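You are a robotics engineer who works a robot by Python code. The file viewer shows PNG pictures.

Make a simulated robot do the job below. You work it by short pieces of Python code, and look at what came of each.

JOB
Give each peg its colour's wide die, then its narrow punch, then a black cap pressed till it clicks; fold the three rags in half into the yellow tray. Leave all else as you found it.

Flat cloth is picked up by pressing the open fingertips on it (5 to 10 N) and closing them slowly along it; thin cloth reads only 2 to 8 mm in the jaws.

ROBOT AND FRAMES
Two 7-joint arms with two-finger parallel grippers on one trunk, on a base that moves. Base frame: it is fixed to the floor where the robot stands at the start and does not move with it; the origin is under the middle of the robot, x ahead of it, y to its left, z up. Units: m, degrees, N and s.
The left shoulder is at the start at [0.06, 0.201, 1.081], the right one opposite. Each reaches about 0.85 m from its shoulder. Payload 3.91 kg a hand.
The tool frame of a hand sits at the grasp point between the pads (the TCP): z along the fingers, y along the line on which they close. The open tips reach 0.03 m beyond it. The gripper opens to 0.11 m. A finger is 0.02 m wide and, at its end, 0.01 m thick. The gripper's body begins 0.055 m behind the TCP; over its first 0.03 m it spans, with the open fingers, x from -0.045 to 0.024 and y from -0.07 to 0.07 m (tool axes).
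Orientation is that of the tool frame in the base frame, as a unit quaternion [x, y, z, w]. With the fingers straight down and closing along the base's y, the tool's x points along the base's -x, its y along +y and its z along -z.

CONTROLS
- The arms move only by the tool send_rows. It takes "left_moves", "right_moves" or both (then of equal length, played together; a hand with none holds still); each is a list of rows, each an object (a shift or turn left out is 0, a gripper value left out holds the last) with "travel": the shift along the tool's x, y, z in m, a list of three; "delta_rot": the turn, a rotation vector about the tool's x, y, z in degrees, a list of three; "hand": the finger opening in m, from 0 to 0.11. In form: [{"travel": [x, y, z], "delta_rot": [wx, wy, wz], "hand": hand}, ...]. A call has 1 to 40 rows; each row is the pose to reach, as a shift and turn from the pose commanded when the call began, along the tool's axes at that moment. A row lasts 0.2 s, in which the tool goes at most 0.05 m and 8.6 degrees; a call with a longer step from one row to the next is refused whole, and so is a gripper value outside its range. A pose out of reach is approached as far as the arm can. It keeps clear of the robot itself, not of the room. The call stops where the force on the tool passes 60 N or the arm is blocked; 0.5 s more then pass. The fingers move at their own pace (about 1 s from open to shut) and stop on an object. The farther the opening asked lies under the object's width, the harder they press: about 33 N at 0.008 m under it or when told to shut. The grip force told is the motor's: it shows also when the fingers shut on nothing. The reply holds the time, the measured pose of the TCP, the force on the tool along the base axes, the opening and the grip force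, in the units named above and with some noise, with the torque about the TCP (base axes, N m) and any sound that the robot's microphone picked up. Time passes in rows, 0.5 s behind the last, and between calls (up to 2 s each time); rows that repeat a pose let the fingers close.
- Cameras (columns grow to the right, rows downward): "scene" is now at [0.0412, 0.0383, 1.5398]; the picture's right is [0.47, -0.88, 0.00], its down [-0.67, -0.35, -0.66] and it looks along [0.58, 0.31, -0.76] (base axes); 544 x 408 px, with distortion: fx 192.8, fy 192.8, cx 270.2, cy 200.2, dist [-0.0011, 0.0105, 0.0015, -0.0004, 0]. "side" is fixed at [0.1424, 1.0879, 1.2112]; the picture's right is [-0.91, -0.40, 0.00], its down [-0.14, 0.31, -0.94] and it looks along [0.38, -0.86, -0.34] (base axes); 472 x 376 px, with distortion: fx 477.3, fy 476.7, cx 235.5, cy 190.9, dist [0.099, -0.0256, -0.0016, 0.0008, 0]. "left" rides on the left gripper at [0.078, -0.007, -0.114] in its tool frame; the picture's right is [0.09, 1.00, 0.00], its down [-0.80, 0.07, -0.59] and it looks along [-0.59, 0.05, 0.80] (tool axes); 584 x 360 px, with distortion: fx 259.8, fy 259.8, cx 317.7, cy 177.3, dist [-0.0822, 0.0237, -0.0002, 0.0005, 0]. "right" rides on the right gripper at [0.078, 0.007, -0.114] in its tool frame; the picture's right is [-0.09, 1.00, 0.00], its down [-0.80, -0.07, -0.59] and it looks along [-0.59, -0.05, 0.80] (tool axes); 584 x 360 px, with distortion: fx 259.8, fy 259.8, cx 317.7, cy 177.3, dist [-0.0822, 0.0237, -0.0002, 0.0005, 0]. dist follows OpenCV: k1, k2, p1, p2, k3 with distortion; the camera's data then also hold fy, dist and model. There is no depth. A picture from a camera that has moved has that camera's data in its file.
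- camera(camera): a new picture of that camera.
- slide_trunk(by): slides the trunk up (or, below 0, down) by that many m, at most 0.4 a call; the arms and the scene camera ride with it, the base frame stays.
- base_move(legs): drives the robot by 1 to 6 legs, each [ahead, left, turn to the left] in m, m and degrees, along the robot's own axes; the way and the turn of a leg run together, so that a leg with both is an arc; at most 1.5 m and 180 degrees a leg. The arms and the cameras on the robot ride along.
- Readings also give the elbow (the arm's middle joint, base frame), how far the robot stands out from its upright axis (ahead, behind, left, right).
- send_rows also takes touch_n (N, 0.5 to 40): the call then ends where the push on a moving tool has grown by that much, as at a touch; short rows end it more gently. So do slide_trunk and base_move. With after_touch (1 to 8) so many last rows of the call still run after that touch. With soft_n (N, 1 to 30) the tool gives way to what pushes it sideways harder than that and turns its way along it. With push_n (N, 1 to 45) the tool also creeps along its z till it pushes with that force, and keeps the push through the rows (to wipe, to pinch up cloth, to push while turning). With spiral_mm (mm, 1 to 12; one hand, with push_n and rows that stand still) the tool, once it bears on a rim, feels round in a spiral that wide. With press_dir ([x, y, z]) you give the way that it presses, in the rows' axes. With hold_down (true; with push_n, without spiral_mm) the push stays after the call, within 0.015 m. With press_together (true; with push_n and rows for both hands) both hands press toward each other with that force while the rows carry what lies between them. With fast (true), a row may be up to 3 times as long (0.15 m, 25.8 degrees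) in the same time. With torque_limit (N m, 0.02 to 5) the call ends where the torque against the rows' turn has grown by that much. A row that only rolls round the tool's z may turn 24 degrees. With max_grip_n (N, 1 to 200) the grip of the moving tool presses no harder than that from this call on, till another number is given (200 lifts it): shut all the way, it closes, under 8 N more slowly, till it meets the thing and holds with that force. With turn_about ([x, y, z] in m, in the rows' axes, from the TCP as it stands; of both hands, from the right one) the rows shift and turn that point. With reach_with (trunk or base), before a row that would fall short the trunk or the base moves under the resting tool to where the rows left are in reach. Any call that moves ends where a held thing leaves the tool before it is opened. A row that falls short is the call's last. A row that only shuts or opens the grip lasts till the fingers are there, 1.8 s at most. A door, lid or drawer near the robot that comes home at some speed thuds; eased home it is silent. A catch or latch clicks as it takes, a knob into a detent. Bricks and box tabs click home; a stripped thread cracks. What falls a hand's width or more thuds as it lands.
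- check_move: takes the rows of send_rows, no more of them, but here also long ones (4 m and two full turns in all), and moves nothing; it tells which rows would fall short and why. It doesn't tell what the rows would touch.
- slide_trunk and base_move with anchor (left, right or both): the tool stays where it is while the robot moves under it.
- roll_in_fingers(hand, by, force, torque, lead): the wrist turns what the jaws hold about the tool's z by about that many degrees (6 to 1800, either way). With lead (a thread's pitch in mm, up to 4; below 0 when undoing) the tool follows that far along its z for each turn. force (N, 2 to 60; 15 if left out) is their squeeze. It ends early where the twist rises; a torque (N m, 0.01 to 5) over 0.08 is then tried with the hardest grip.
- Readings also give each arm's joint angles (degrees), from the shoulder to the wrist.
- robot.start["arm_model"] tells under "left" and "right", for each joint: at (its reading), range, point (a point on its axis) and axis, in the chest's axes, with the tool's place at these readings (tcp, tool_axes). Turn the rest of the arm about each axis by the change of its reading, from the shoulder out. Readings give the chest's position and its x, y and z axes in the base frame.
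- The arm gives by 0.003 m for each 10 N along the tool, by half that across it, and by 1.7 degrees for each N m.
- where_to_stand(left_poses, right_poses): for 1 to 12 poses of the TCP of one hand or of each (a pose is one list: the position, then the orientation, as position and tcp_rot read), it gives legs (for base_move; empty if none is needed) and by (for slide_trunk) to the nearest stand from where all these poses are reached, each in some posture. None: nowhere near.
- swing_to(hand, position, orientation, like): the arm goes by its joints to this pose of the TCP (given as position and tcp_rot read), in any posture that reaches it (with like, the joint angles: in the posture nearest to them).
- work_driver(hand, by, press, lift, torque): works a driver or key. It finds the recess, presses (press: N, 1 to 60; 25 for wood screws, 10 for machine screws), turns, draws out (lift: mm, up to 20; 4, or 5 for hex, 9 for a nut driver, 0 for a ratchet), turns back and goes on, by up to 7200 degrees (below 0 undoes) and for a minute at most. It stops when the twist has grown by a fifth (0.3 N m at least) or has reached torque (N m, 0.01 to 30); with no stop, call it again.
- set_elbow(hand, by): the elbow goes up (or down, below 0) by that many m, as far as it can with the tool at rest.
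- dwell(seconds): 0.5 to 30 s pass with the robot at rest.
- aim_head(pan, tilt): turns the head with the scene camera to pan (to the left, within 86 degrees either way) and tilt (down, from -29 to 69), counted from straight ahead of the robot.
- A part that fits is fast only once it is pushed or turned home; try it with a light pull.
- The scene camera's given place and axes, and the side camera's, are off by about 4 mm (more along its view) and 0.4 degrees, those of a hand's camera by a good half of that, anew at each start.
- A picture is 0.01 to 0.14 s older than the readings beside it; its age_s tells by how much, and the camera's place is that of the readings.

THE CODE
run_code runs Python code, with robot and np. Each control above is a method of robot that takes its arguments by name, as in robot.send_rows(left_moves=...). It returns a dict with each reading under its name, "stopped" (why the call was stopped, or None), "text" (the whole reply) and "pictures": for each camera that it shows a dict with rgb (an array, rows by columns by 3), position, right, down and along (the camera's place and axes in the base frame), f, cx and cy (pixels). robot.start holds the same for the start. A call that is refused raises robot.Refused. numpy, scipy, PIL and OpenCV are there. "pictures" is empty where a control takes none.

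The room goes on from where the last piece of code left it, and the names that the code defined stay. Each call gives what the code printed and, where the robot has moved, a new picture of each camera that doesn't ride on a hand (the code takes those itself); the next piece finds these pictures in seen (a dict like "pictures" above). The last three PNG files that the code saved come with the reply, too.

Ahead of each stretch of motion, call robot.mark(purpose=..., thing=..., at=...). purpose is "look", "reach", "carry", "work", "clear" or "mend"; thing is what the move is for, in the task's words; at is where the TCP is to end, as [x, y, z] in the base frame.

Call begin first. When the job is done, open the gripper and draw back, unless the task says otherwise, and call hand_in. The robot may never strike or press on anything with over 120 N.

Request:
begin()

```text
The code runs in /workdir/runs/start0.
time_s: 0.0
left_position: [0.2818, 0.3964, 1.0442]
left_tcp_rot: [0.0, 1.0, -0.001, 0.0]
left_contact_force: [0.0, 0.0, 0.0]
left_ft_torque: [0.0, 0.0, 0.0]
left_finger_gap: 0.1099
left_gripper_force: 0.0
left_joint angles: [24.6, -6.6, -4.4, 117.3, -20.7, 60.9, -20.2]
left_elbow: [0.025, 0.301, 1.402]
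right_position: [0.3045, 0.0527, 1.0232]
right_tcp_rot: [0.0, 1.0, 0.0, 0.0]
right_contact_force: [0.0, 0.0, 0.0]
right_ft_torque: [0.0, 0.0, 0.0]
right_finger_gap: 0.1099
right_gripper_force: 0.1
right_joint angles: [-45.4, 31.2, 5.6, 108.4, -18.4, 57.7, 62.9]
right_elbow: [0.183, -0.183, 1.395]
trunk travel left (down, up): [-0.525, 0.065]
robot x, y, heading: [-0.0015, 0.0013, -0.1]
stands out: [0.36, 0.29, 0.47, 0.3]
chest position: [0.0011, 0.001, 1.0807]
chest axes: [[1.0, 0.0, -0.001], [0.0, 1.0, -0.0009], [0.001, 0.0009, 1.0]]
head pan, tilt: [27.9, 49.0]
at 0 s; pictures: scene, side
```

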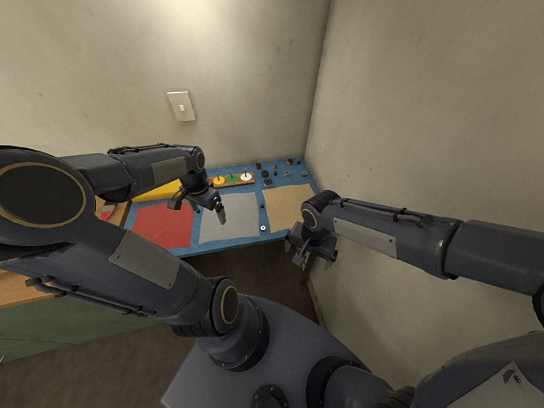

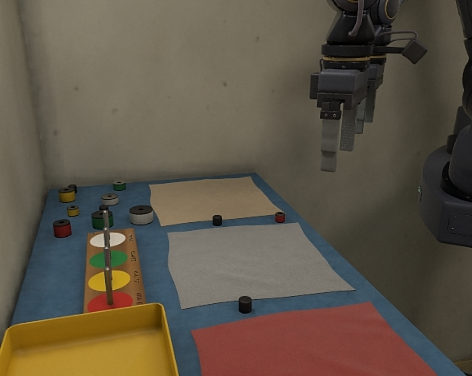

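```python
from PIL import Image
import cv2, json
print(robot.start.keys())
print(robot.start['text'])
print(robot.start['arm_model'])
def save(p,name,s=3,box=None):
    im=Image.fromarray(p['rgb'])
    if box: im=im.crop(box)
    im=im.resize((int(im.width*s),int(im.height*s)),Image.BICUBIC); im.save(name)
P0=robot.start['pictures']
for k,v in P0.items(): print(k,{a:b for a,b in v.items() if a!='rgb'})
L=robot.camera(camera='left'); R=robot.camera(camera='right')
print(L['text'])
save(P0['side'],'a.png',3)
save(L['pictures']['left'],'b.png',2)
save(R['pictures']['right'],'c.png',2)
```

```text
dict_keys(['stopped', 'text', 'time_s', 'left_position', 'left_tcp_rot', 'left_contact_force', 'left_ft_torque', 'left_finger_gap', 'left_gripper_force', 'left_joint angles', 'left_elbow', 'right_position', 'right_tcp_rot', 'right_contact_force', 'right_ft_torque', 'right_finger_gap', 'right_gripper_force', 'right_joint angles', 'right_elbow', 'trunk travel left (down, up)', 'robot x, y, heading', 'stands out', 'chest position', 'chest axes', 'head pan, tilt', 'pictures', 'arm_model'])
time_s: 0.0
left_position: [0.2818, 0.3964, 1.0442]
left_tcp_rot: [0.0, 1.0, -0.001, 0.0]
left_contact_force: [0.0, 0.0, 0.0]
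left_ft_torque: [0.0, 0.0, 0.0]
left_finger_gap: 0.1099
left_gripper_force: 0.0
left_joint angles: [24.6, -6.6, -4.4, 117.3, -20.7, 60.9, -20.2]
left_elbow: [0.025, 0.301, 1.402]
right_position: [0.3045, 0.0527, 1.0232]
right_tcp_rot: [0.0, 1.0, 0.0, 0.0]
right_contact_force: [0.0, 0.0, 0.0]
right_ft_torque: [0.0, 0.0, 0.0]
right_finger_gap: 0.1099
right_gripper_force: 0.1
right_joint angles: [-45.4, 31.2, 5.6, 108.4, -18.4, 57.7, 62.9]
right_elbow: [0.183, -0.183, 1.395]
trunk travel left (down, up): [-0.525, 0.065]
robot x, y, heading: [-0.0015, 0.0013, -0.1]
stands out: [0.36, 0.29, 0.47, 0.3]
chest position: [0.0011, 0.001, 1.0807]
chest axes: [[1.0, 0.0, -0.001], [0.0, 1.0, -0.0009], [0.001, 0.0009, 1.0]]
head pan, tilt: [27.9, 49.0]
{'left': {'at': [24.57, -6.57, -4.39, 117.28, -20.67, 60.87, -20.17], 'range': [[-129.0, 129.0], [-84.0, 118.0], [-147.0, 147.0], [2.0, 152.0], [-164.0, 164.0], [-115.0, 115.0], [-172.0, 172.0]], 'point': [[0.0591, 0.1453, -0.1508], [0.0589, 0.2004, 0.0005], [0.0483, 0.2303, 0.0968], [0.0234, 0.3001, 0.3215], [0.1053, 0.3302, 0.273], [0.2794, 0.3942, 0.17], [0.2795, 0.3943, 0.1]], 'axis': [[-0.0009, 0.342, 0.9397], [-0.4154, 0.8546, -0.3115], [0.105, -0.2951, -0.9497], [-0.4834, 0.8194, -0.308], [-0.8206, -0.3015, 0.4856], [-0.3447, 0.9387, 0.0005], [-0.0012, -0.001, 1.0]], 'slides': [False, False, False, False, False, False, False], 'tcp': [0.2797, 0.3944, -0.035], 'tool_axes': [[-1.0, 0.0001, -0.0012], [0.0001, 1.0, 0.001], [0.0012, 0.001, -1.0]]}, 'right': {'at': [-45.43, 31.22, 5.62, 108.41, -18.42, 57.67, 62.85], 'range': [[-129.0, 129.0], [-84.0, 118.0], [-147.0, 147.0], [2.0, 152.0], [-164.0, 164.0], [-115.0, 115.0], [-172.0, 172.0]], 'point': [[0.0591, -0.1471, -0.151], [0.0589, -0.2024, 0.0001], [0.0957, -0.1971, 0.0944], [0.1815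, -0.1846, 0.3146], [0.2201, -0.1094, 0.2614], [0.302, 0.0504, 0.1484], [0.3022, 0.0505, 0.0784]], 'axis': [[0.0009, 0.3438, -0.9391], [-0.7127, 0.659, 0.2405], [0.3628, 0.0527, 0.9304], [-0.7681, 0.5823, 0.2665], [0.3862, 0.7531, -0.5326], [-0.8901, 0.4557, -0.001], [0.0021, 0.0019, -1.0]], 'slides': [False, False, False, False, False, False, False], 'tcp': [0.3025, 0.0507, -0.0566], 'tool_axes': [[-1.0, -0.0006, -0.0021], [-0.0006, 1.0, 0.0018], [0.0021, 0.0019, -1.0]]}}
scene {'position': array([0.0412, 0.0383, 1.5398]), 'right': array([ 4.673e-01, -8.841e-01,  4.000e-04]), 'down': array([-0.6674, -0.3531, -0.6556]), 'along': array([ 0.5798,  0.3061, -0.7551]), 'f': 192.8, 'cx': 270.2, 'cy': 200.2, 'fy': 192.8, 'dist': array([-0.0011,  0.0105,  0.0015, -0.0004,  0.    ]), 'model': 'radial', 'age_s': 0.037}
right {'position': array([0.2266, 0.0591, 1.1376]), 'right': array([8.740e-02, 9.962e-01, 2.000e-04]), 'down': array([ 0.801 , -0.0704,  0.5946]), 'along': array([ 0.5923, -0.0519, -0.8041]), 'f': 259.8, 'cx': 317.7, 'cy': 177.3, 'fy': 259.8, 'dist': array([-0.0822,  0.0237, -0.0002,  0.0005,  0.    ]), 'model': 'radial', 'age_s': 0.034}
left {'position': array([0.2044, 0.3897, 1.1586]), 'right': array([-8.780e-02,  9.961e-01, -5.000e-04]), 'down': array([0.8014, 0.071 , 0.594 ]), 'along': array([ 0.5916,  0.0517, -0.8046]), 'f': 259.8, 'cx': 317.7, 'cy': 177.3, 'fy': 259.8, 'dist': array([-0.0822,  0.0237, -0.0002,  0.0005,  0.    ]), 'model': 'radial', 'age_s': 0.013}
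side {'position': array([0.1424, 1.0879, 1.2112]), 'right': array([-0.9145, -0.4046,  0.    ]), 'down': array([-0.1377,  0.3112, -0.9403]), 'along': array([ 0.3805, -0.8599, -0.3403]), 'f': 477.3, 'cx': 235.5, 'cy': 190.9, 'fy': 476.7, 'dist': array([ 0.099 , -0.0256, -0.0016,  0.0008,  0.    ]), 'model': 'radial', 'age_s': 0.059}
taken
at 0 s; pictures: a.png, b.png, c.png
```

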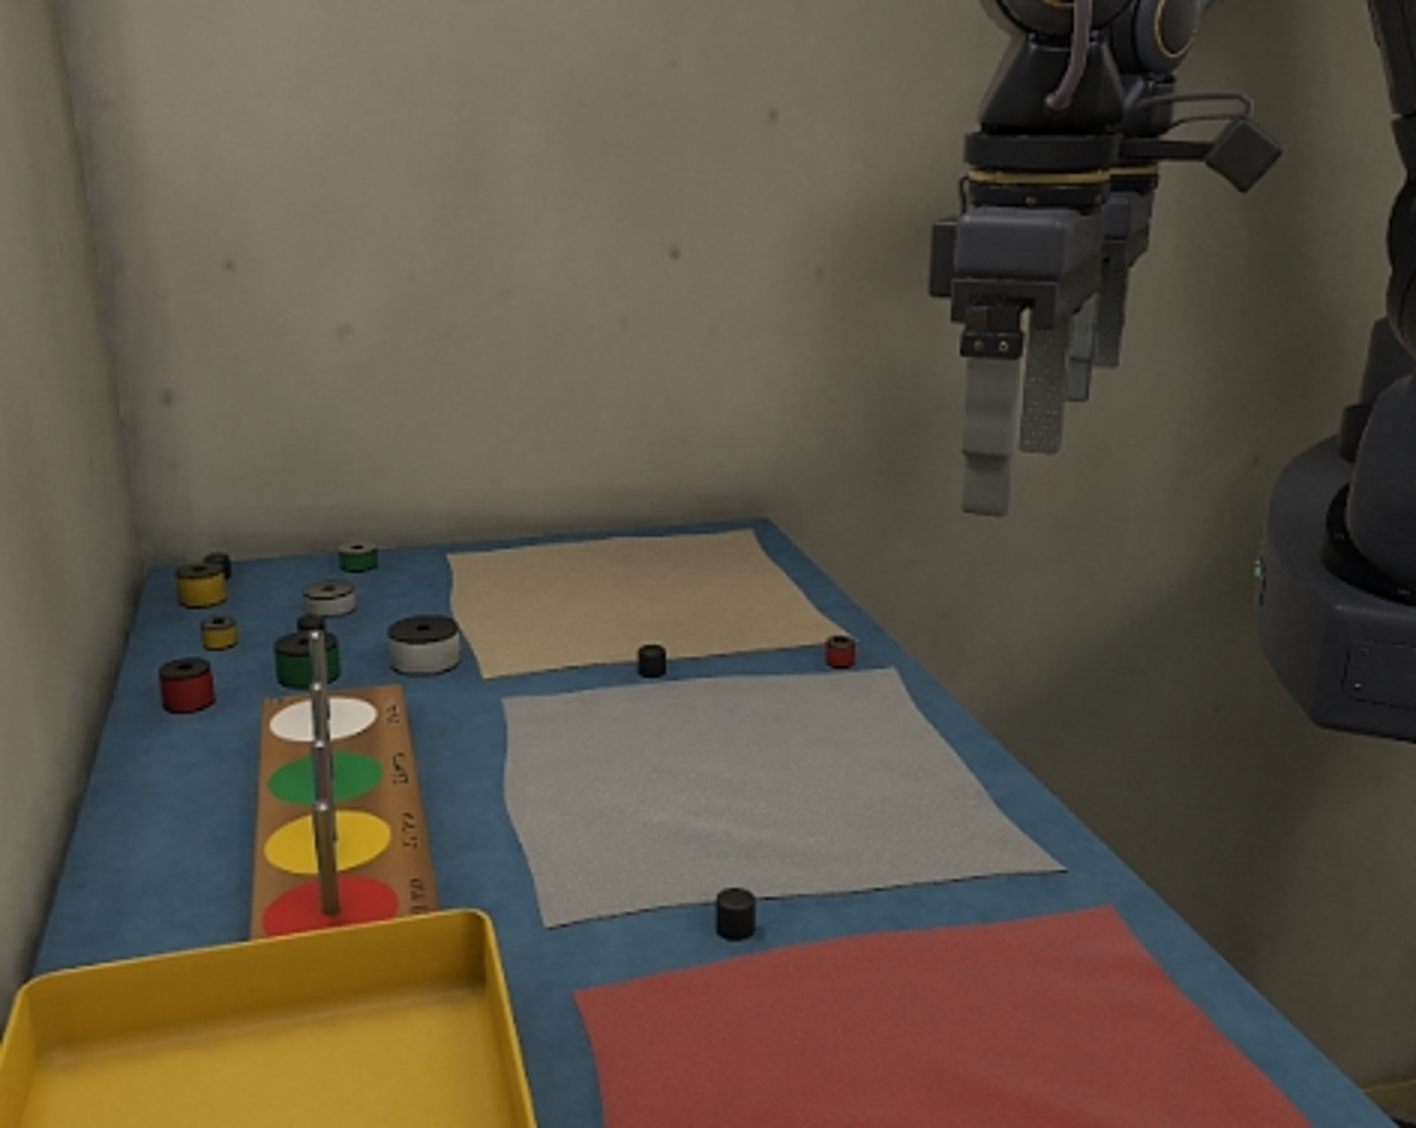

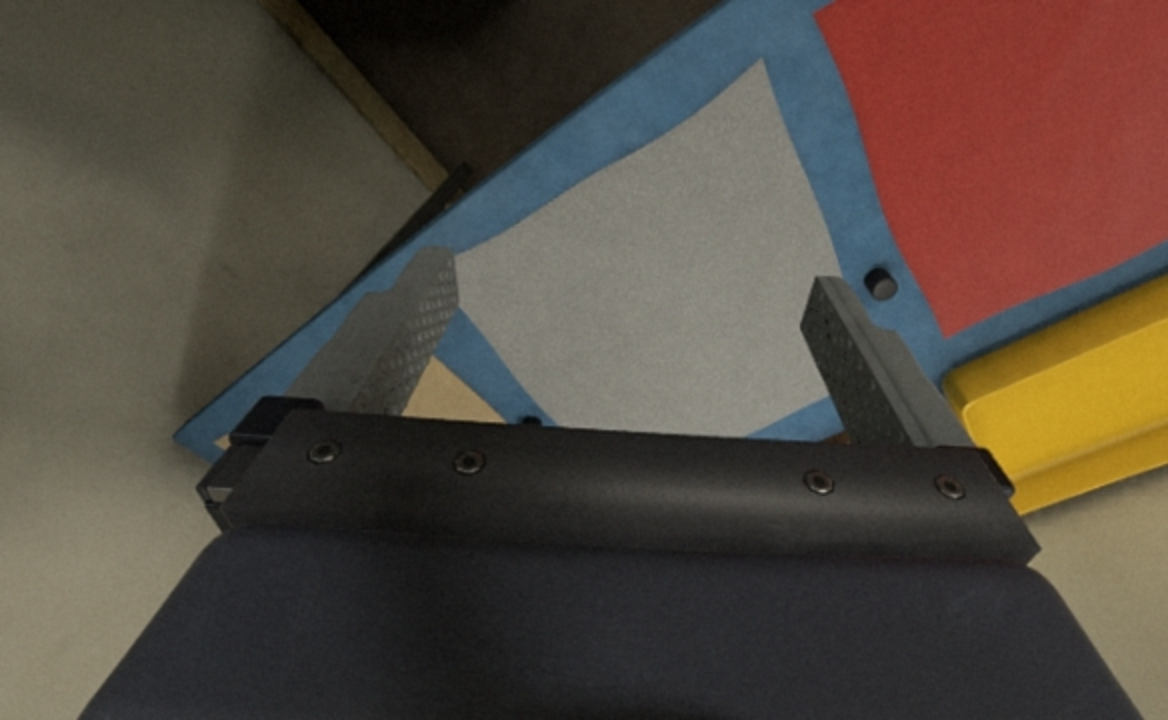

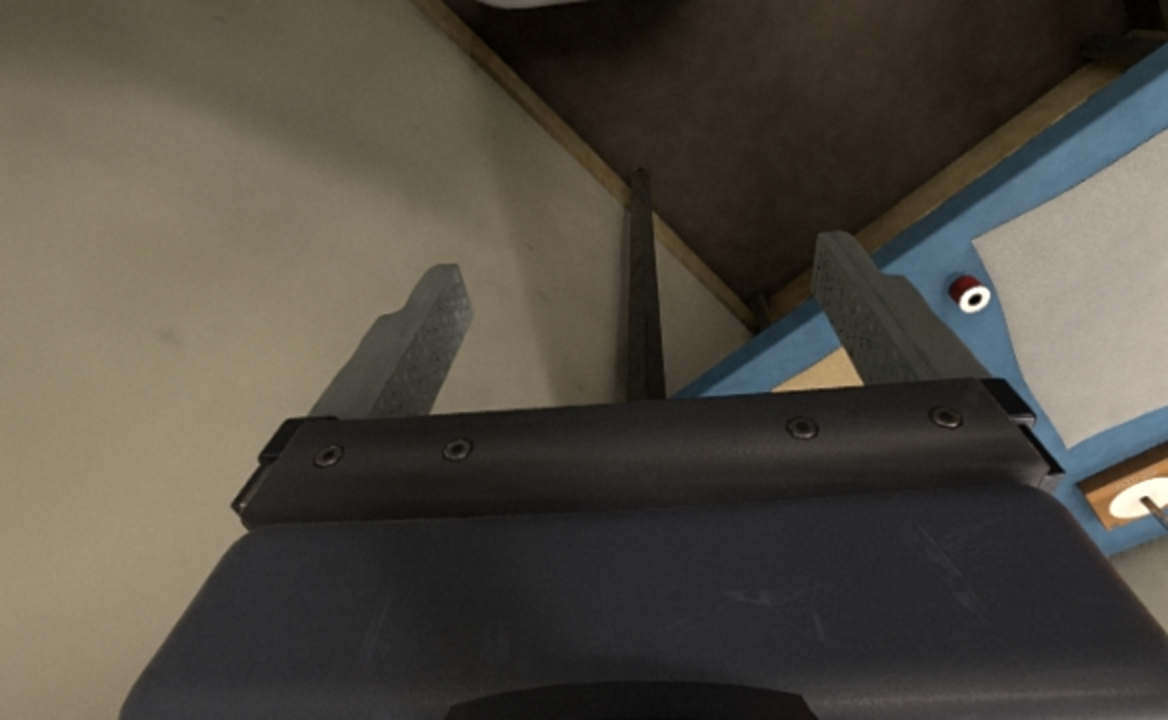

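```python
def ray(p,u,v):
    K=np.array([[p['f'],0,p['cx']],[0,p.get('fy',p['f']),p['cy']],[0,0,1]])
    x=cv2.undistortPointsIter(np.array([[[u,v]]],float),K,np.array(p['dist'],float),None,None,(3,50,1e-10))[0,0]
    d=p['right']*x[0]+p['down']*x[1]+p['along']; return np.array(p['position']),d/np.linalg.norm(d)
def proj(p,X):
    X=np.atleast_2d(np.array(X,float))-p['position']
    c=np.stack([X@p['right'],X@p['down'],X@p['along']],1)
    K=np.array([[p['f'],0,p['cx']],[0,p.get('fy',p['f']),p['cy']],[0,0,1]])
    return cv2.projectPoints(c,np.zeros(3),np.zeros(3),K,np.array(p['dist'],float))[0][:,0]
def onz(p,u,v,z):
    o,d=ray(p,u,v); return o+d*(z-o[2])/d[2]
def tri(obs):
    A=np.zeros((3,3));b=np.zeros(3);rs=[]
    for p,u,v in obs:
        o,d=ray(p,u,v);M=np.eye(3)-np.outer(d,d);A+=M;b+=M@o;rs.append((o,M))
    X=np.linalg.solve(A,b); return X,[round(float(np.linalg.norm(M@(X-o))),4) for o,M in rs]
def avgcam(name,n=6):
    ps=[robot.camera(camera=name)['pictures'][name] for i in range(n)]
    p=dict(ps[-1]); p['rgb']=np.mean([q['rgb'].astype(float) for q in ps],0).round().astype(np.uint8); return p
S0=avgcam('scene');D0=avgcam('side');L0=avgcam('left');R0=avgcam('right')
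save(S0,'a.png',6,(110,140,350,280))
save(D0,'b.png',7,(30,165,200,330))
```

```text
at 0 s; pictures: a.png, b.png
```

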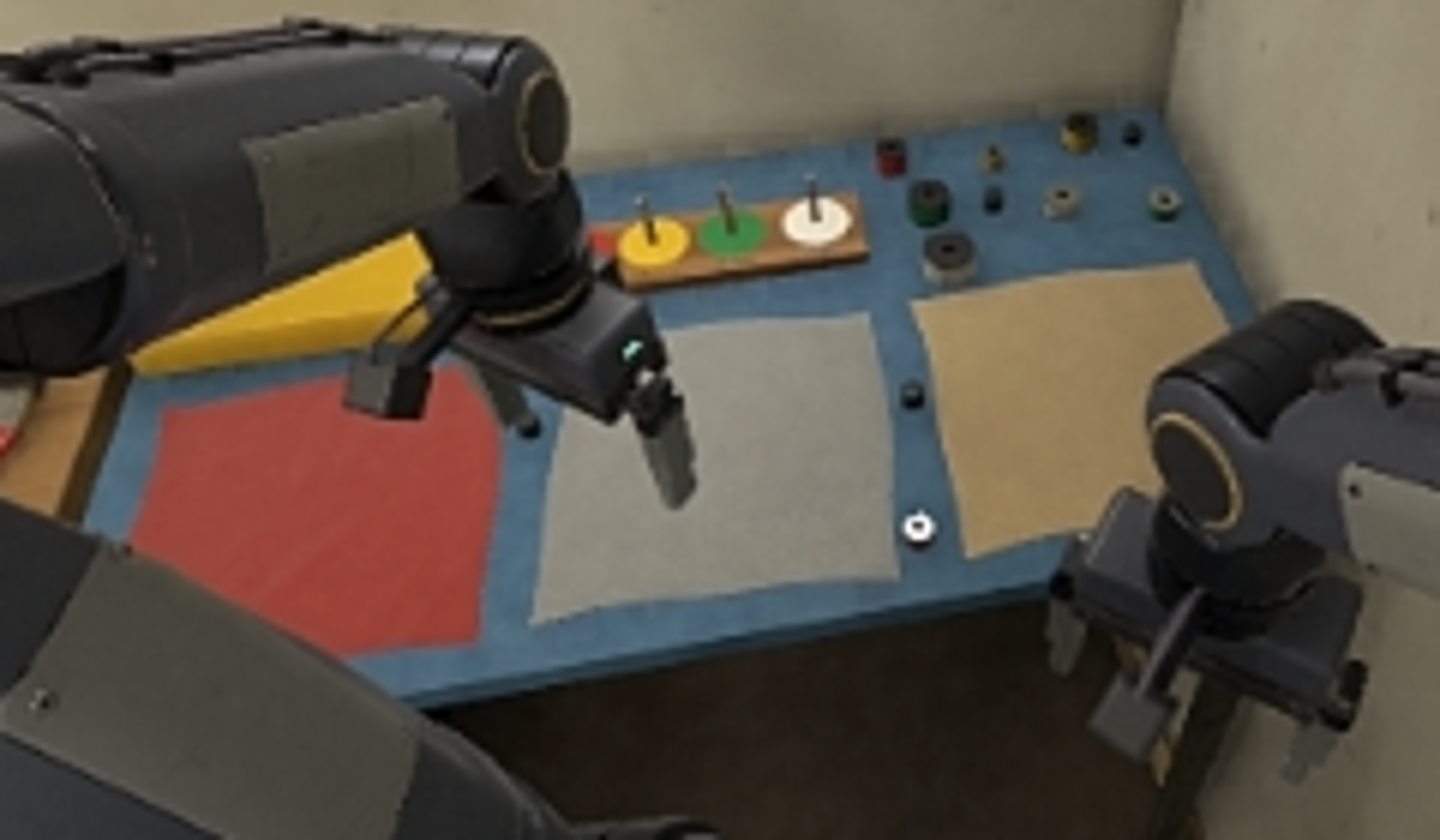

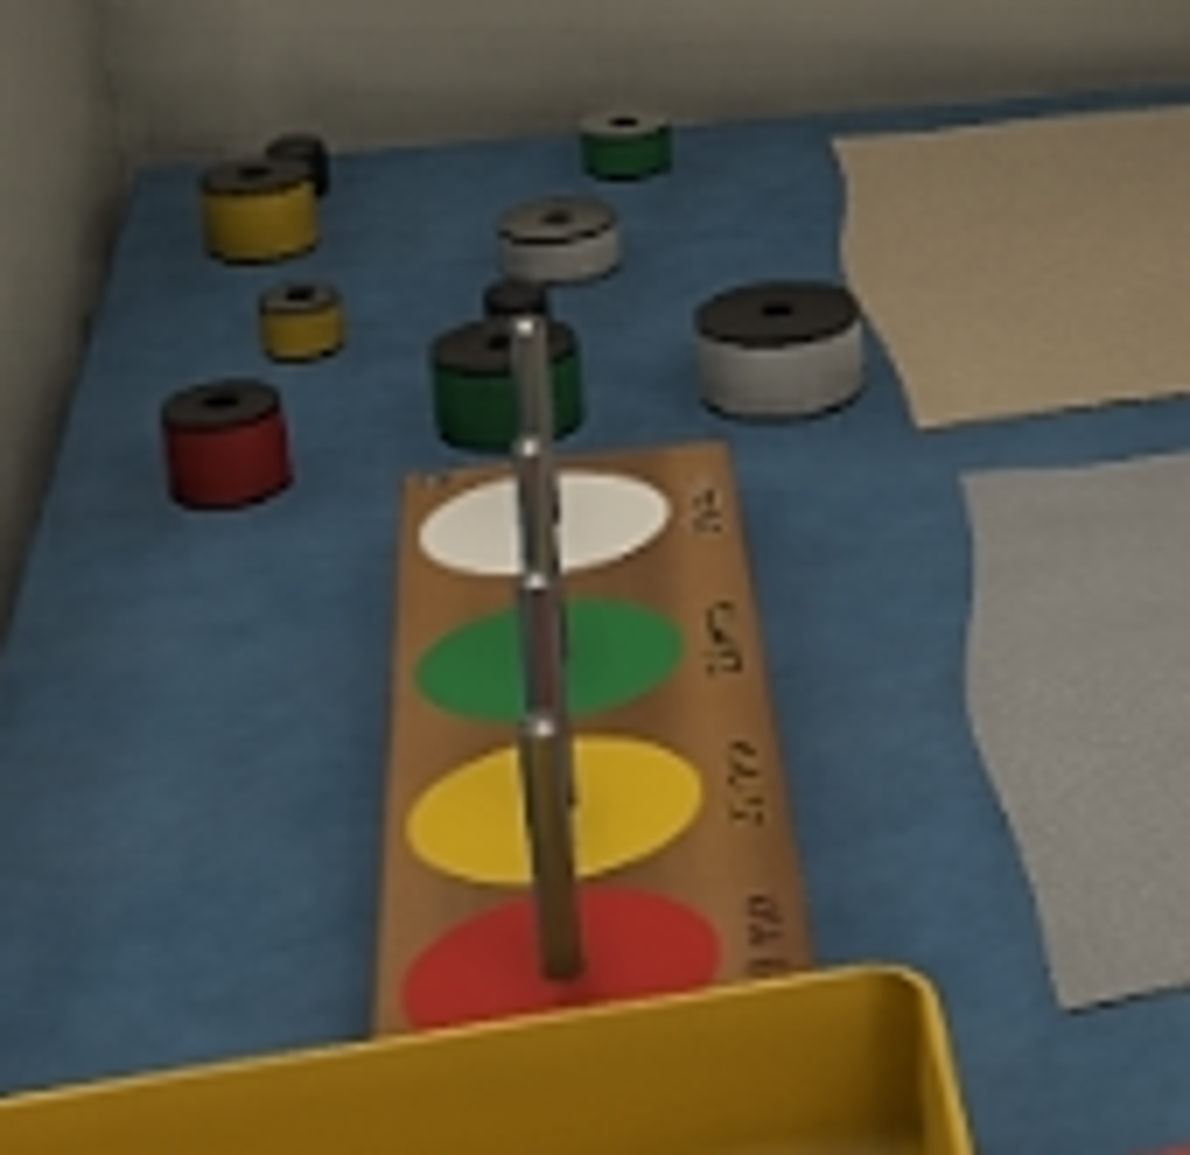

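```python
def s(x,y): return (S0,110+x/6-0.5,140+y/6-0.5)
def d(x,y): return (D0,30+x/7-0.5,165+y/7-0.5)
def d3(x,y): return (D0,x/3-0.5,y/3-0.5)
def l2(x,y): return (L0,x/2-.5,y/2-.5)
def r2(x,y): return (R0,x/2-.5,y/2-.5)
pts={
'die_red':[s(891,149),d(220,401)],
'die_green':[s(929,192),d(504,342)],
'die_white':[s(950,250),d(777,310)],
'die_yellow':[s(1080,122),d(255,174)],
'p_yellow':[s(992,153),d(299,294)],
'p_white':[s(1063,194),d(557,217)],
'p_green':[s(1165,197),d(624,122)],
'p_red':[s(918,527),d3(841,640),r2(975,298)],
'cap_far':[s(1133,129),d(297,148)],
'cap_mid':[s(994,194),d(515,293)],
'cap_rag':[s(913,391),d3(651,650)],
'cap_left':[s(530,425),d3(735,897),l2(883,290)],
'pegW':[s(811,179),d(526,322)],
'pegG':[s(724,189),d(529,443)],
'pegY':[s(643,202),d(535,578)],
'baseW':[s(817,219),d(545,523)],
'baseG':[s(731,231),d(549,660)],
'baseY':[s(653,241),d(555,808)],
'greyFR':[s(868,313),d3(502,699),r2(1067,448)],
'greyNR':[s(898,578),d3(895,669),r2(972,240),l2(458,254)],
'greyNL':[s(530,626),d3(1066,870),l2(763,58)],
'tanFL':[s(912,300),d3(484,678)],
'tanFR':[s(1196,262),d3(447,555)],
'tanNL':[s(967,557),d3(857,640)],
'redNR':[s(479,640),d3(1113,906),l2(815,15)],
'redFR':[d3(575,992),l2(946,339)],
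'tableFR':[s(1160,105),d3(148,568)],
'tableNR':[d3(767,518),l2(174,437)],
'boardFR':[s(857,190),d(404,476)],
'boardNR':[s(868,253),d(727,442)],
}
T={}
for k,o in pts.items():
    X,e=tri(o);T[k]=X;print(k,X.round(4),e)
```

```text
die_red [0.7513 0.4895 0.8681] [0.0039, 0.0039]
die_green [0.7126 0.4287 0.8688] [0.0053, 0.0053]
die_white [0.6594 0.3791 0.8671] [0.004, 0.004]
die_yellow [0.8654 0.3519 0.8692] [0.0051, 0.0051]
p_yellow [0.7979 0.4095 0.8607] [0.0037, 0.0037]
p_white [0.7746 0.3273 0.8604] [0.005, 0.005]
p_green [0.8119 0.2455 0.8607] [0.0057, 0.0057]
p_red [0.4128 0.2687 0.8548] [0.0069, 0.002, 0.0057]
cap_far [0.8901 0.3078 0.8601] [0.0052, 0.0052]
cap_mid [0.7468 0.3818 0.8599] [0.0048, 0.0048]
cap_rag [0.518  0.3352 0.8582] [0.0035, 0.0035]
cap_left [0.3588 0.5721 0.8553] [0.0031, 0.0017, 0.0018]
pegW [0.6419 0.5004 0.911 ] [0.0027, 0.0027]
pegG [0.597  0.5567 0.9112] [0.003, 0.003]
pegY [0.5549 0.6076 0.9098] [0.0022, 0.0022]
baseW [0.6434 0.5019 0.8609] [0.0056, 0.0056]
baseG [0.5967 0.5593 0.8611] [0.0049, 0.0049]
baseY [0.5551 0.6107 0.8612] [0.005, 0.005]
greyFR [0.5825 0.4109 0.8418] [0.0076, 0.0028, 0.0058]
greyNR [0.3769 0.2705 0.8351] [0.009, 0.0071, 0.0074, 0.0127]
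greyNL [0.2324 0.4644 0.8427] [0.0056, 0.0033, 0.0039]
tanFL [0.61   0.389  0.8456] [0.0052, 0.0052]
tanFR [0.7648 0.1964 0.8448] [0.0048, 0.0048]
tanNL [0.4144 0.2347 0.8445] [0.0042, 0.0042]
redNR [0.2085 0.4871 0.8429] [0.0059, 0.0043, 0.0035]
redFR [0.4009 0.6439 0.8401] [0.001, 0.001]
tableFR [0.9607 0.3059 0.8419] [0.0055, 0.0055]
tableNR [ 0.5729 -0.0103  0.8365] [0.0002, 0.0002]
boardFR [0.6938 0.4919 0.8598] [0.0054, 0.0054]
boardNR [0.6314 0.443  0.8588] [0.004, 0.004]
at 0 s; pictures: none, as the robot has not moved
```

```python
from scipy.spatial.transform import Rotation as Rot
TH=np.radians(39.2)
U=np.array([np.cos(TH),np.sin(TH),0]);V=np.array([-np.sin(TH),np.cos(TH),0]);Z=np.array([0,0,1.])
def uv(X): X=np.array(X); return np.array([X@U,X@V,X[2]])
def W(u,v,z): return U*u+V*v+Z*z
def ori(yaw=0,tilt=0):
    # yaw: heading of fingers' lean relative to table's u; tilt: fingertips lean away along that heading
    return Rot.from_euler('z',TH+np.radians(yaw))*Rot.from_euler('y',-np.radians(tilt))*Rot.from_quat([0,1,0,0])
print(ori(0,20).as_matrix().round(3))
for k,X in T.items(): print(k,uv(X).round(3))
im=S0['rgb'].astype(float); im=(255*(im/255)**0.7).astype(np.uint8)
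save({'rgb':im},'a.png',3)
def pose(u,v,z,yaw=0,tilt=0): return list(W(u,v,z))+list(ori(yaw,tilt).as_quat())
for tilt in (0,20,30):
    ps=[pose(.884,-.324,.875,-20,tilt),pose(.814,.19,.93,0,tilt),pose(.892,-.095,.875,0,tilt),pose(.49,-.053,.875,0,0)]
    r=robot.where_to_stand(right_poses=ps); print(tilt,r['text'])
```

```text
[[-0.728 -0.632  0.265]
 [-0.594  0.775  0.216]
 [-0.342  0.    -0.94 ]]
die_red [ 0.892 -0.095  0.868]
die_green [ 0.823 -0.118  0.869]
die_white [ 0.751 -0.123  0.867]
die_yellow [ 0.893 -0.274  0.869]
p_yellow [ 0.877 -0.187  0.861]
p_white [ 0.807 -0.236  0.86 ]
p_green [ 0.784 -0.323  0.861]
p_red [ 0.49  -0.053  0.855]
cap_far [ 0.884 -0.324  0.86 ]
cap_mid [ 0.82  -0.176  0.86 ]
cap_rag [ 0.613 -0.068  0.858]
cap_left [0.64  0.217 0.855]
pegW [ 0.814 -0.018  0.911]
pegG [0.814 0.054 0.911]
pegY [0.814 0.12  0.91 ]
baseW [ 0.816 -0.018  0.861]
baseG [0.816 0.056 0.861]
baseY [0.816 0.122 0.861]
greyFR [ 0.711 -0.05   0.842]
greyNR [ 0.463 -0.029  0.835]
greyNL [0.474 0.213 0.843]
tanFL [ 0.719 -0.084  0.846]
tanFR [ 0.717 -0.331  0.845]
tanNL [ 0.469 -0.08   0.844]
redNR [0.469 0.246 0.843]
redFR [0.718 0.246 0.84 ]
tableFR [ 0.938 -0.37   0.842]
tableNR [ 0.437 -0.37   0.837]
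boardFR [ 0.849 -0.057  0.86 ]
boardNR [ 0.769 -0.056  0.859]
0 legs: [[0.225, 0.375, 0.0], [0.0, 0.0, 60.0]]
by: -0.3
20 legs: [[0.225, 0.375, 0.0], [0.0, 0.0, 15.0]]
by: -0.2
30 legs: [[0.225, 0.375, 0.0], [0.0, 0.0, 15.0]]
by: -0.2
at 0 s; pictures: scene, side, a.png
```

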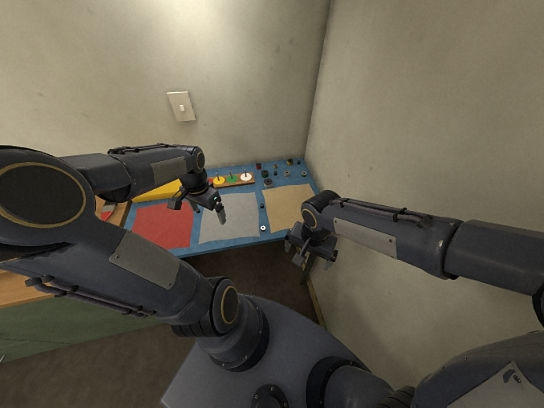

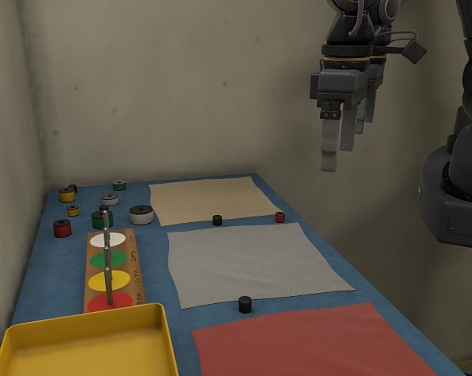

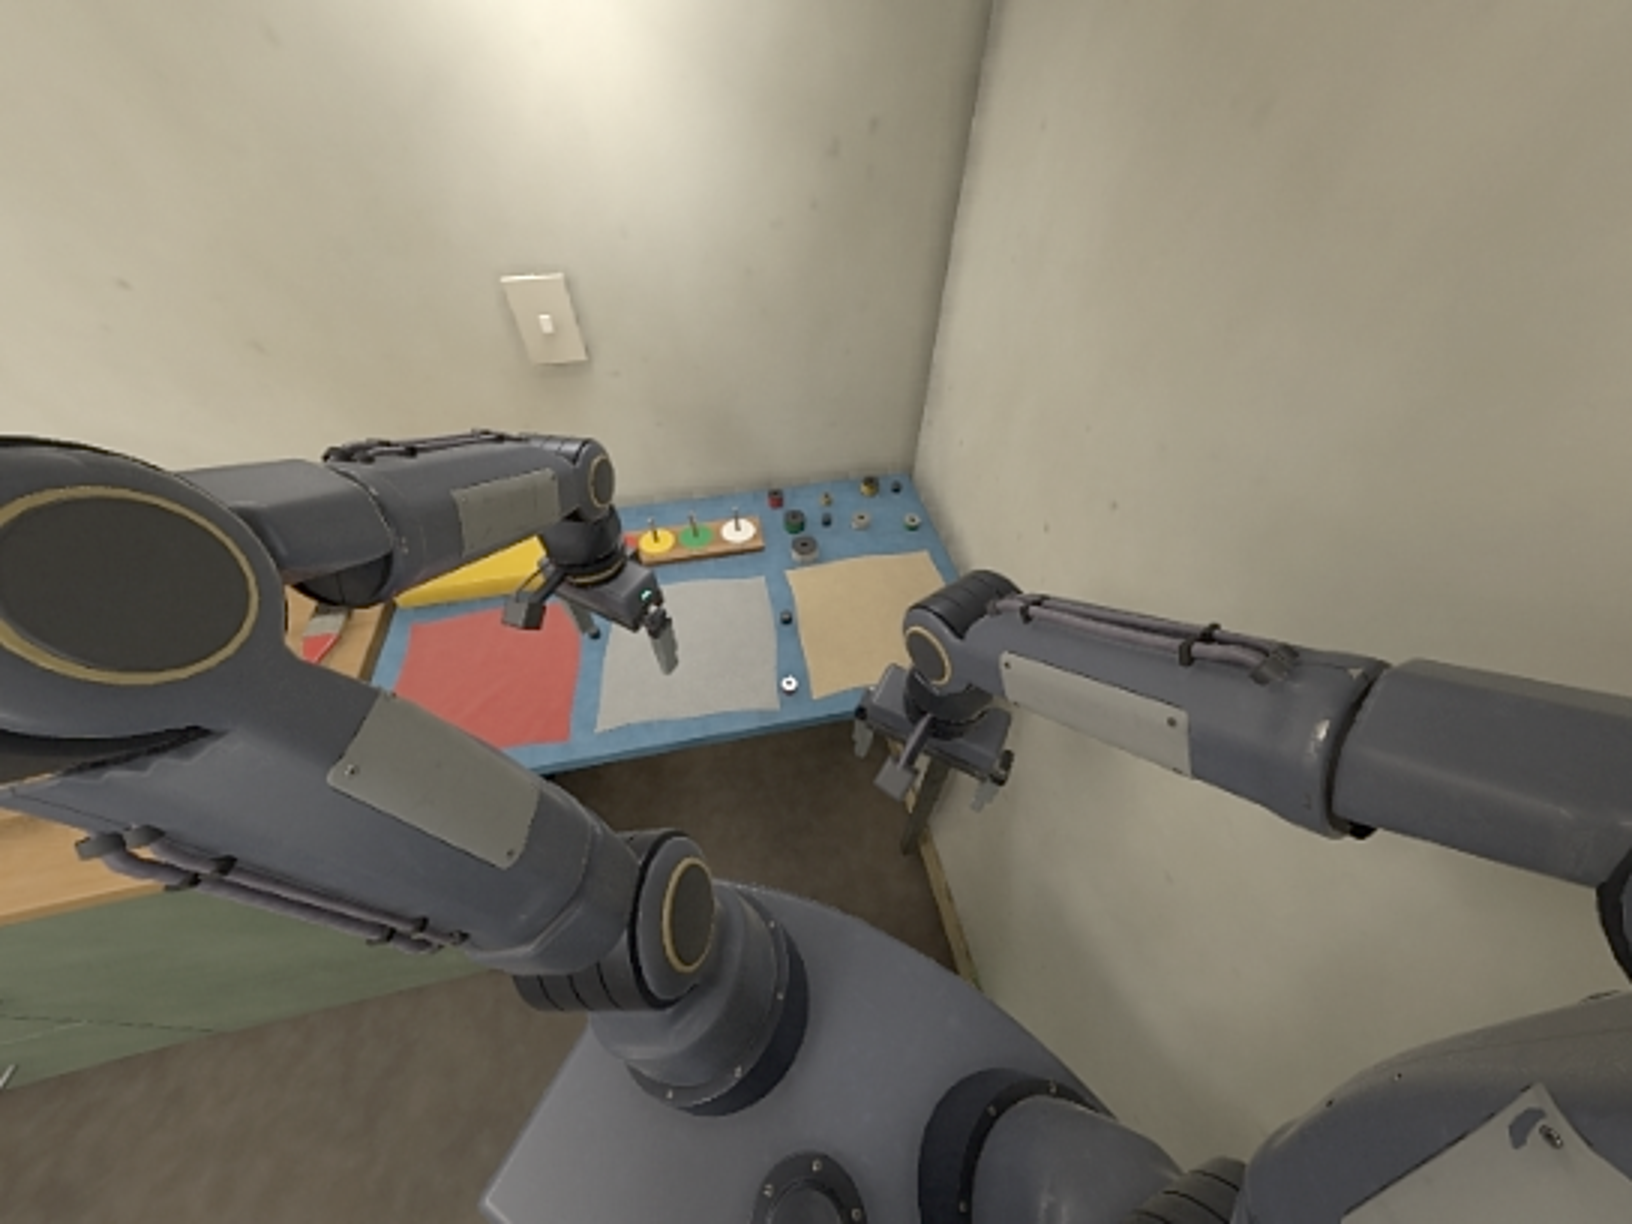

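```python
def s3(x,y): return (S0,x/3-.5,y/3-.5)
for nm,q in [('c1',(720,882)),('c2',(830,905)),('c3',(900,945)),('c4',(1000,1010)),('c5',(1100,1100)),('corner',(480,1205)),('l',(585,1025))]:
    print(nm,onz(*s3(*q),0.92).round(3))
# floor/wall lines
for nm,q in [('legfoot',(908,852)),('skirt1',(925,870)),('skirt2',(960,975)),('cab1',(0,1095)),('cab2',(480,975))]:
    print(nm,uv(onz(*s3(*q),0.0)).round(3))
for nm,q in [('skirtR1',(415,0)),('skirtR2',(625,205)),('skirtR3',(755,332)),('legR',(640,170)),('base1',(480,3)),('base2',(540,8)),('base3',(590,0)),('legL',(1085,50)),('sk_back',(1100,65))]:
    X=onz(*r2(*q),0.0);print(nm,uv(X).round(3),X.round(3))
for nm,q in [('counter1',(0,925)),('counter2',(160,890)),('counter3',(360,685)),('counter4',(392,603))]:
    print(nm,uv(onz(*s3(*q),0.9)).round(3))
for nm,q in [('tabL1',(372,685)),('tabL2',(398,608)),('redFL',(411,625)),('trayNL',(398,600))]:
    print(nm,uv(onz(*s3(*q),0.842)).round(3))
# wall corner line
for q in [(993,0),(955,220),(935,360),(915,470)]:
    o,dd=ray(*s3(*q)); o=uv(o);dd=uv(dd)
    print([ (o+dd*(uu-o[0])/dd[0]).round(3) for uu in (0.94,0.96,0.98)])
for q in [(60,30),(100,300),(135,540)]:
    o,dd=ray(*d3(*q)); o=uv(o);dd=uv(dd)
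    print([ (o+dd*(vv-o[1])/dd[1]).round(3) for vv in (-0.37,-0.39,-0.41)])
save({'rgb':(255*(D0['rgb']/255)**0.6).astype(np.uint8)},'a.png',3)
```

```text
c1 [0.147 0.198 0.92 ]
c2 [0.18  0.092 0.92 ]
c3 [0.18  0.018 0.92 ]
c4 [ 0.176 -0.078  0.92 ]
c5 [ 0.156 -0.165  0.92 ]
corner [-0.117  0.231  0.92 ]
l [-0.002  0.237  0.92 ]
legfoot [ 0.488 -0.334  0.   ]
skirt1 [ 0.438 -0.363  0.   ]
skirt2 [ 0.21  -0.369  0.   ]
cab1 [0.43  1.551 0.   ]
cab2 [0.426 0.691 0.   ]
skirtR1 [-0.064 -0.405  0.   ] [ 0.206 -0.354  0.   ]
skirtR2 [ 0.495 -0.408  0.   ] [ 0.642 -0.003  0.   ]
skirtR3 [ 0.979 -0.405  0.   ] [1.015 0.305 0.   ]
legR [ 0.462 -0.329  0.   ] [0.566 0.037 0.   ]
base1 [ 0.027 -0.323  0.   ] [ 0.225 -0.234  0.   ]
base2 [ 0.112 -0.25   0.   ] [ 0.245 -0.123  0.   ]
base3 [ 0.169 -0.175  0.   ] [ 0.241 -0.029  0.   ]
legL [0.896 0.481 0.   ] [0.39  0.939 0.   ]
sk_back [0.946 0.495 0.   ] [0.42  0.981 0.   ]
counter1 [0.354 0.737 0.9  ]
counter2 [0.355 0.613 0.9  ]
counter3 [0.577 0.497 0.9  ]
counter4 [0.72  0.495 0.9  ]
tabL1 [0.621 0.526 0.842]
tabL2 [0.767 0.528 0.842]
redFL [0.726 0.499 0.842]
trayNL [0.785 0.532 0.842]
[array([ 0.94 , -0.381,  1.489]), array([ 0.96 , -0.39 ,  1.488]), array([ 0.98 , -0.399,  1.486])]
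[array([ 0.94 , -0.379,  1.278]), array([ 0.96 , -0.388,  1.272]), array([ 0.98 , -0.397,  1.266])]
[array([ 0.94 , -0.384,  1.074]), array([ 0.96 , -0.393,  1.064]), array([ 0.98 , -0.402,  1.053])]
[array([ 0.94 , -0.381,  0.852]), array([ 0.96 , -0.389,  0.836]), array([ 0.98 , -0.398,  0.82 ])]
[array([ 0.937, -0.37 ,  1.218]), array([ 0.94 , -0.39 ,  1.218]), array([ 0.942, -0.41 ,  1.218])]
[array([ 0.94 , -0.37 ,  1.041]), array([ 0.942, -0.39 ,  1.038]), array([ 0.945, -0.41 ,  1.035])]
[array([ 0.941, -0.37 ,  0.86 ]), array([ 0.944, -0.39 ,  0.854]), array([ 0.946, -0.41 ,  0.848])]
at 0 s; pictures: a.png
```

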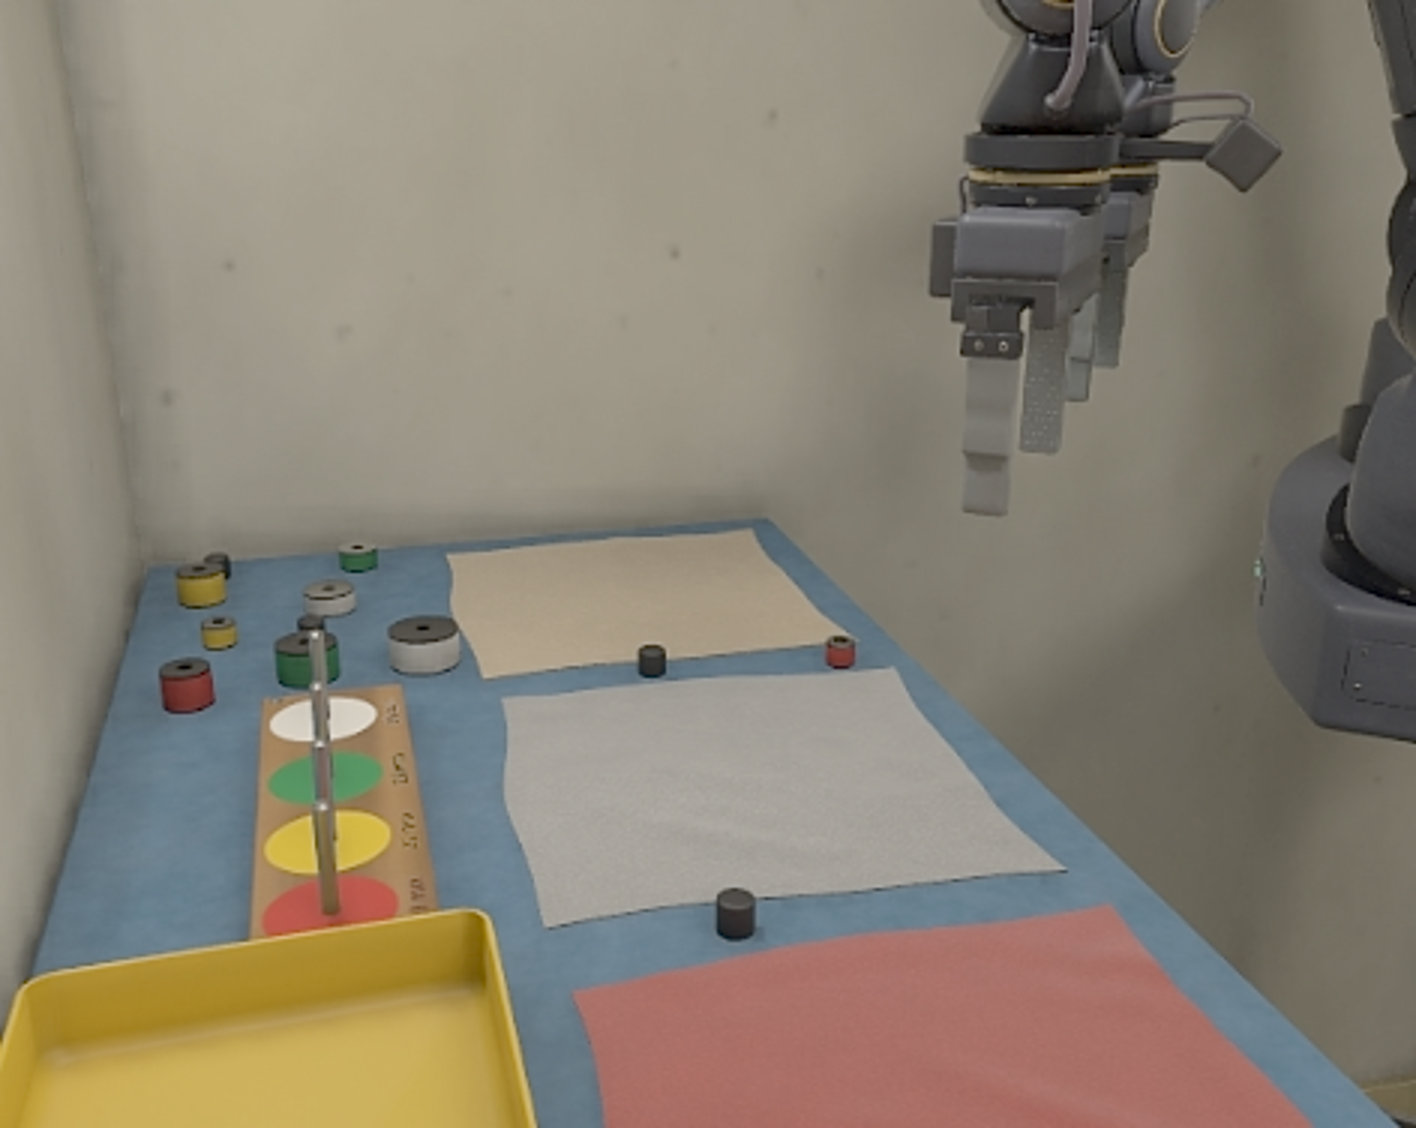

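```python
robot.mark(purpose='reach',thing='dies',at=list(W(0.525,0.093,1.023)))
r=robot.base_move(legs=[[0.198,0.114,39.2]])
print(r['text'])
x,y,h=r['robot x, y, heading'];print(uv([x,y,0]),h)
S1=avgcam('scene');L1=avgcam('left');R1=avgcam('right')
save(S1,'a.png',3);save(L1,'b.png',2);save(R1,'c.png',2)
```

```text
time_s: 2.5
left_position: [0.1156, 0.6549, 1.0442]
left_tcp_rot: [-0.334, 0.943, -0.001, -0.001]
left_contact_force: [-0.2, -0.1, 0.0]
left_ft_torque: [0.01, -0.02, 0.0]
left_finger_gap: 0.1099
left_gripper_force: 0.1
left_joint angles: [24.6, -6.5, -4.4, 117.2, -20.6, 61.0, -20.2]
left_elbow: [-0.024, 0.419, 1.402]
right_position: [0.3492, 0.4023, 1.0232]
right_tcp_rot: [-0.334, 0.943, -0.001, 0.0]
right_contact_force: [-0.2, 0.1, 0.1]
right_ft_torque: [0.0, -0.03, 0.0]
right_finger_gap: 0.1099
right_gripper_force: 0.1
right_joint angles: [-45.5, 31.3, 5.6, 108.3, -18.4, 57.8, 62.9]
right_elbow: [0.403, 0.142, 1.395]
trunk travel left (down, up): [-0.525, 0.065]
robot x, y, heading: [0.1428, 0.1693, 38.9]
stands out: [0.36, 0.29, 0.47, 0.3]
chest position: [0.1462, 0.1709, 1.0807]
chest axes: [[0.7771, 0.6293, -0.0012], [-0.6293, 0.7771, -0.0011], [0.0002, 0.0016, 1.0]]
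head pan, tilt: [27.9, 49.0]
[0.21766463 0.04094432 0.        ] 38.9
at 3 s; pictures: scene, side, a.png, b.png, c.png
```

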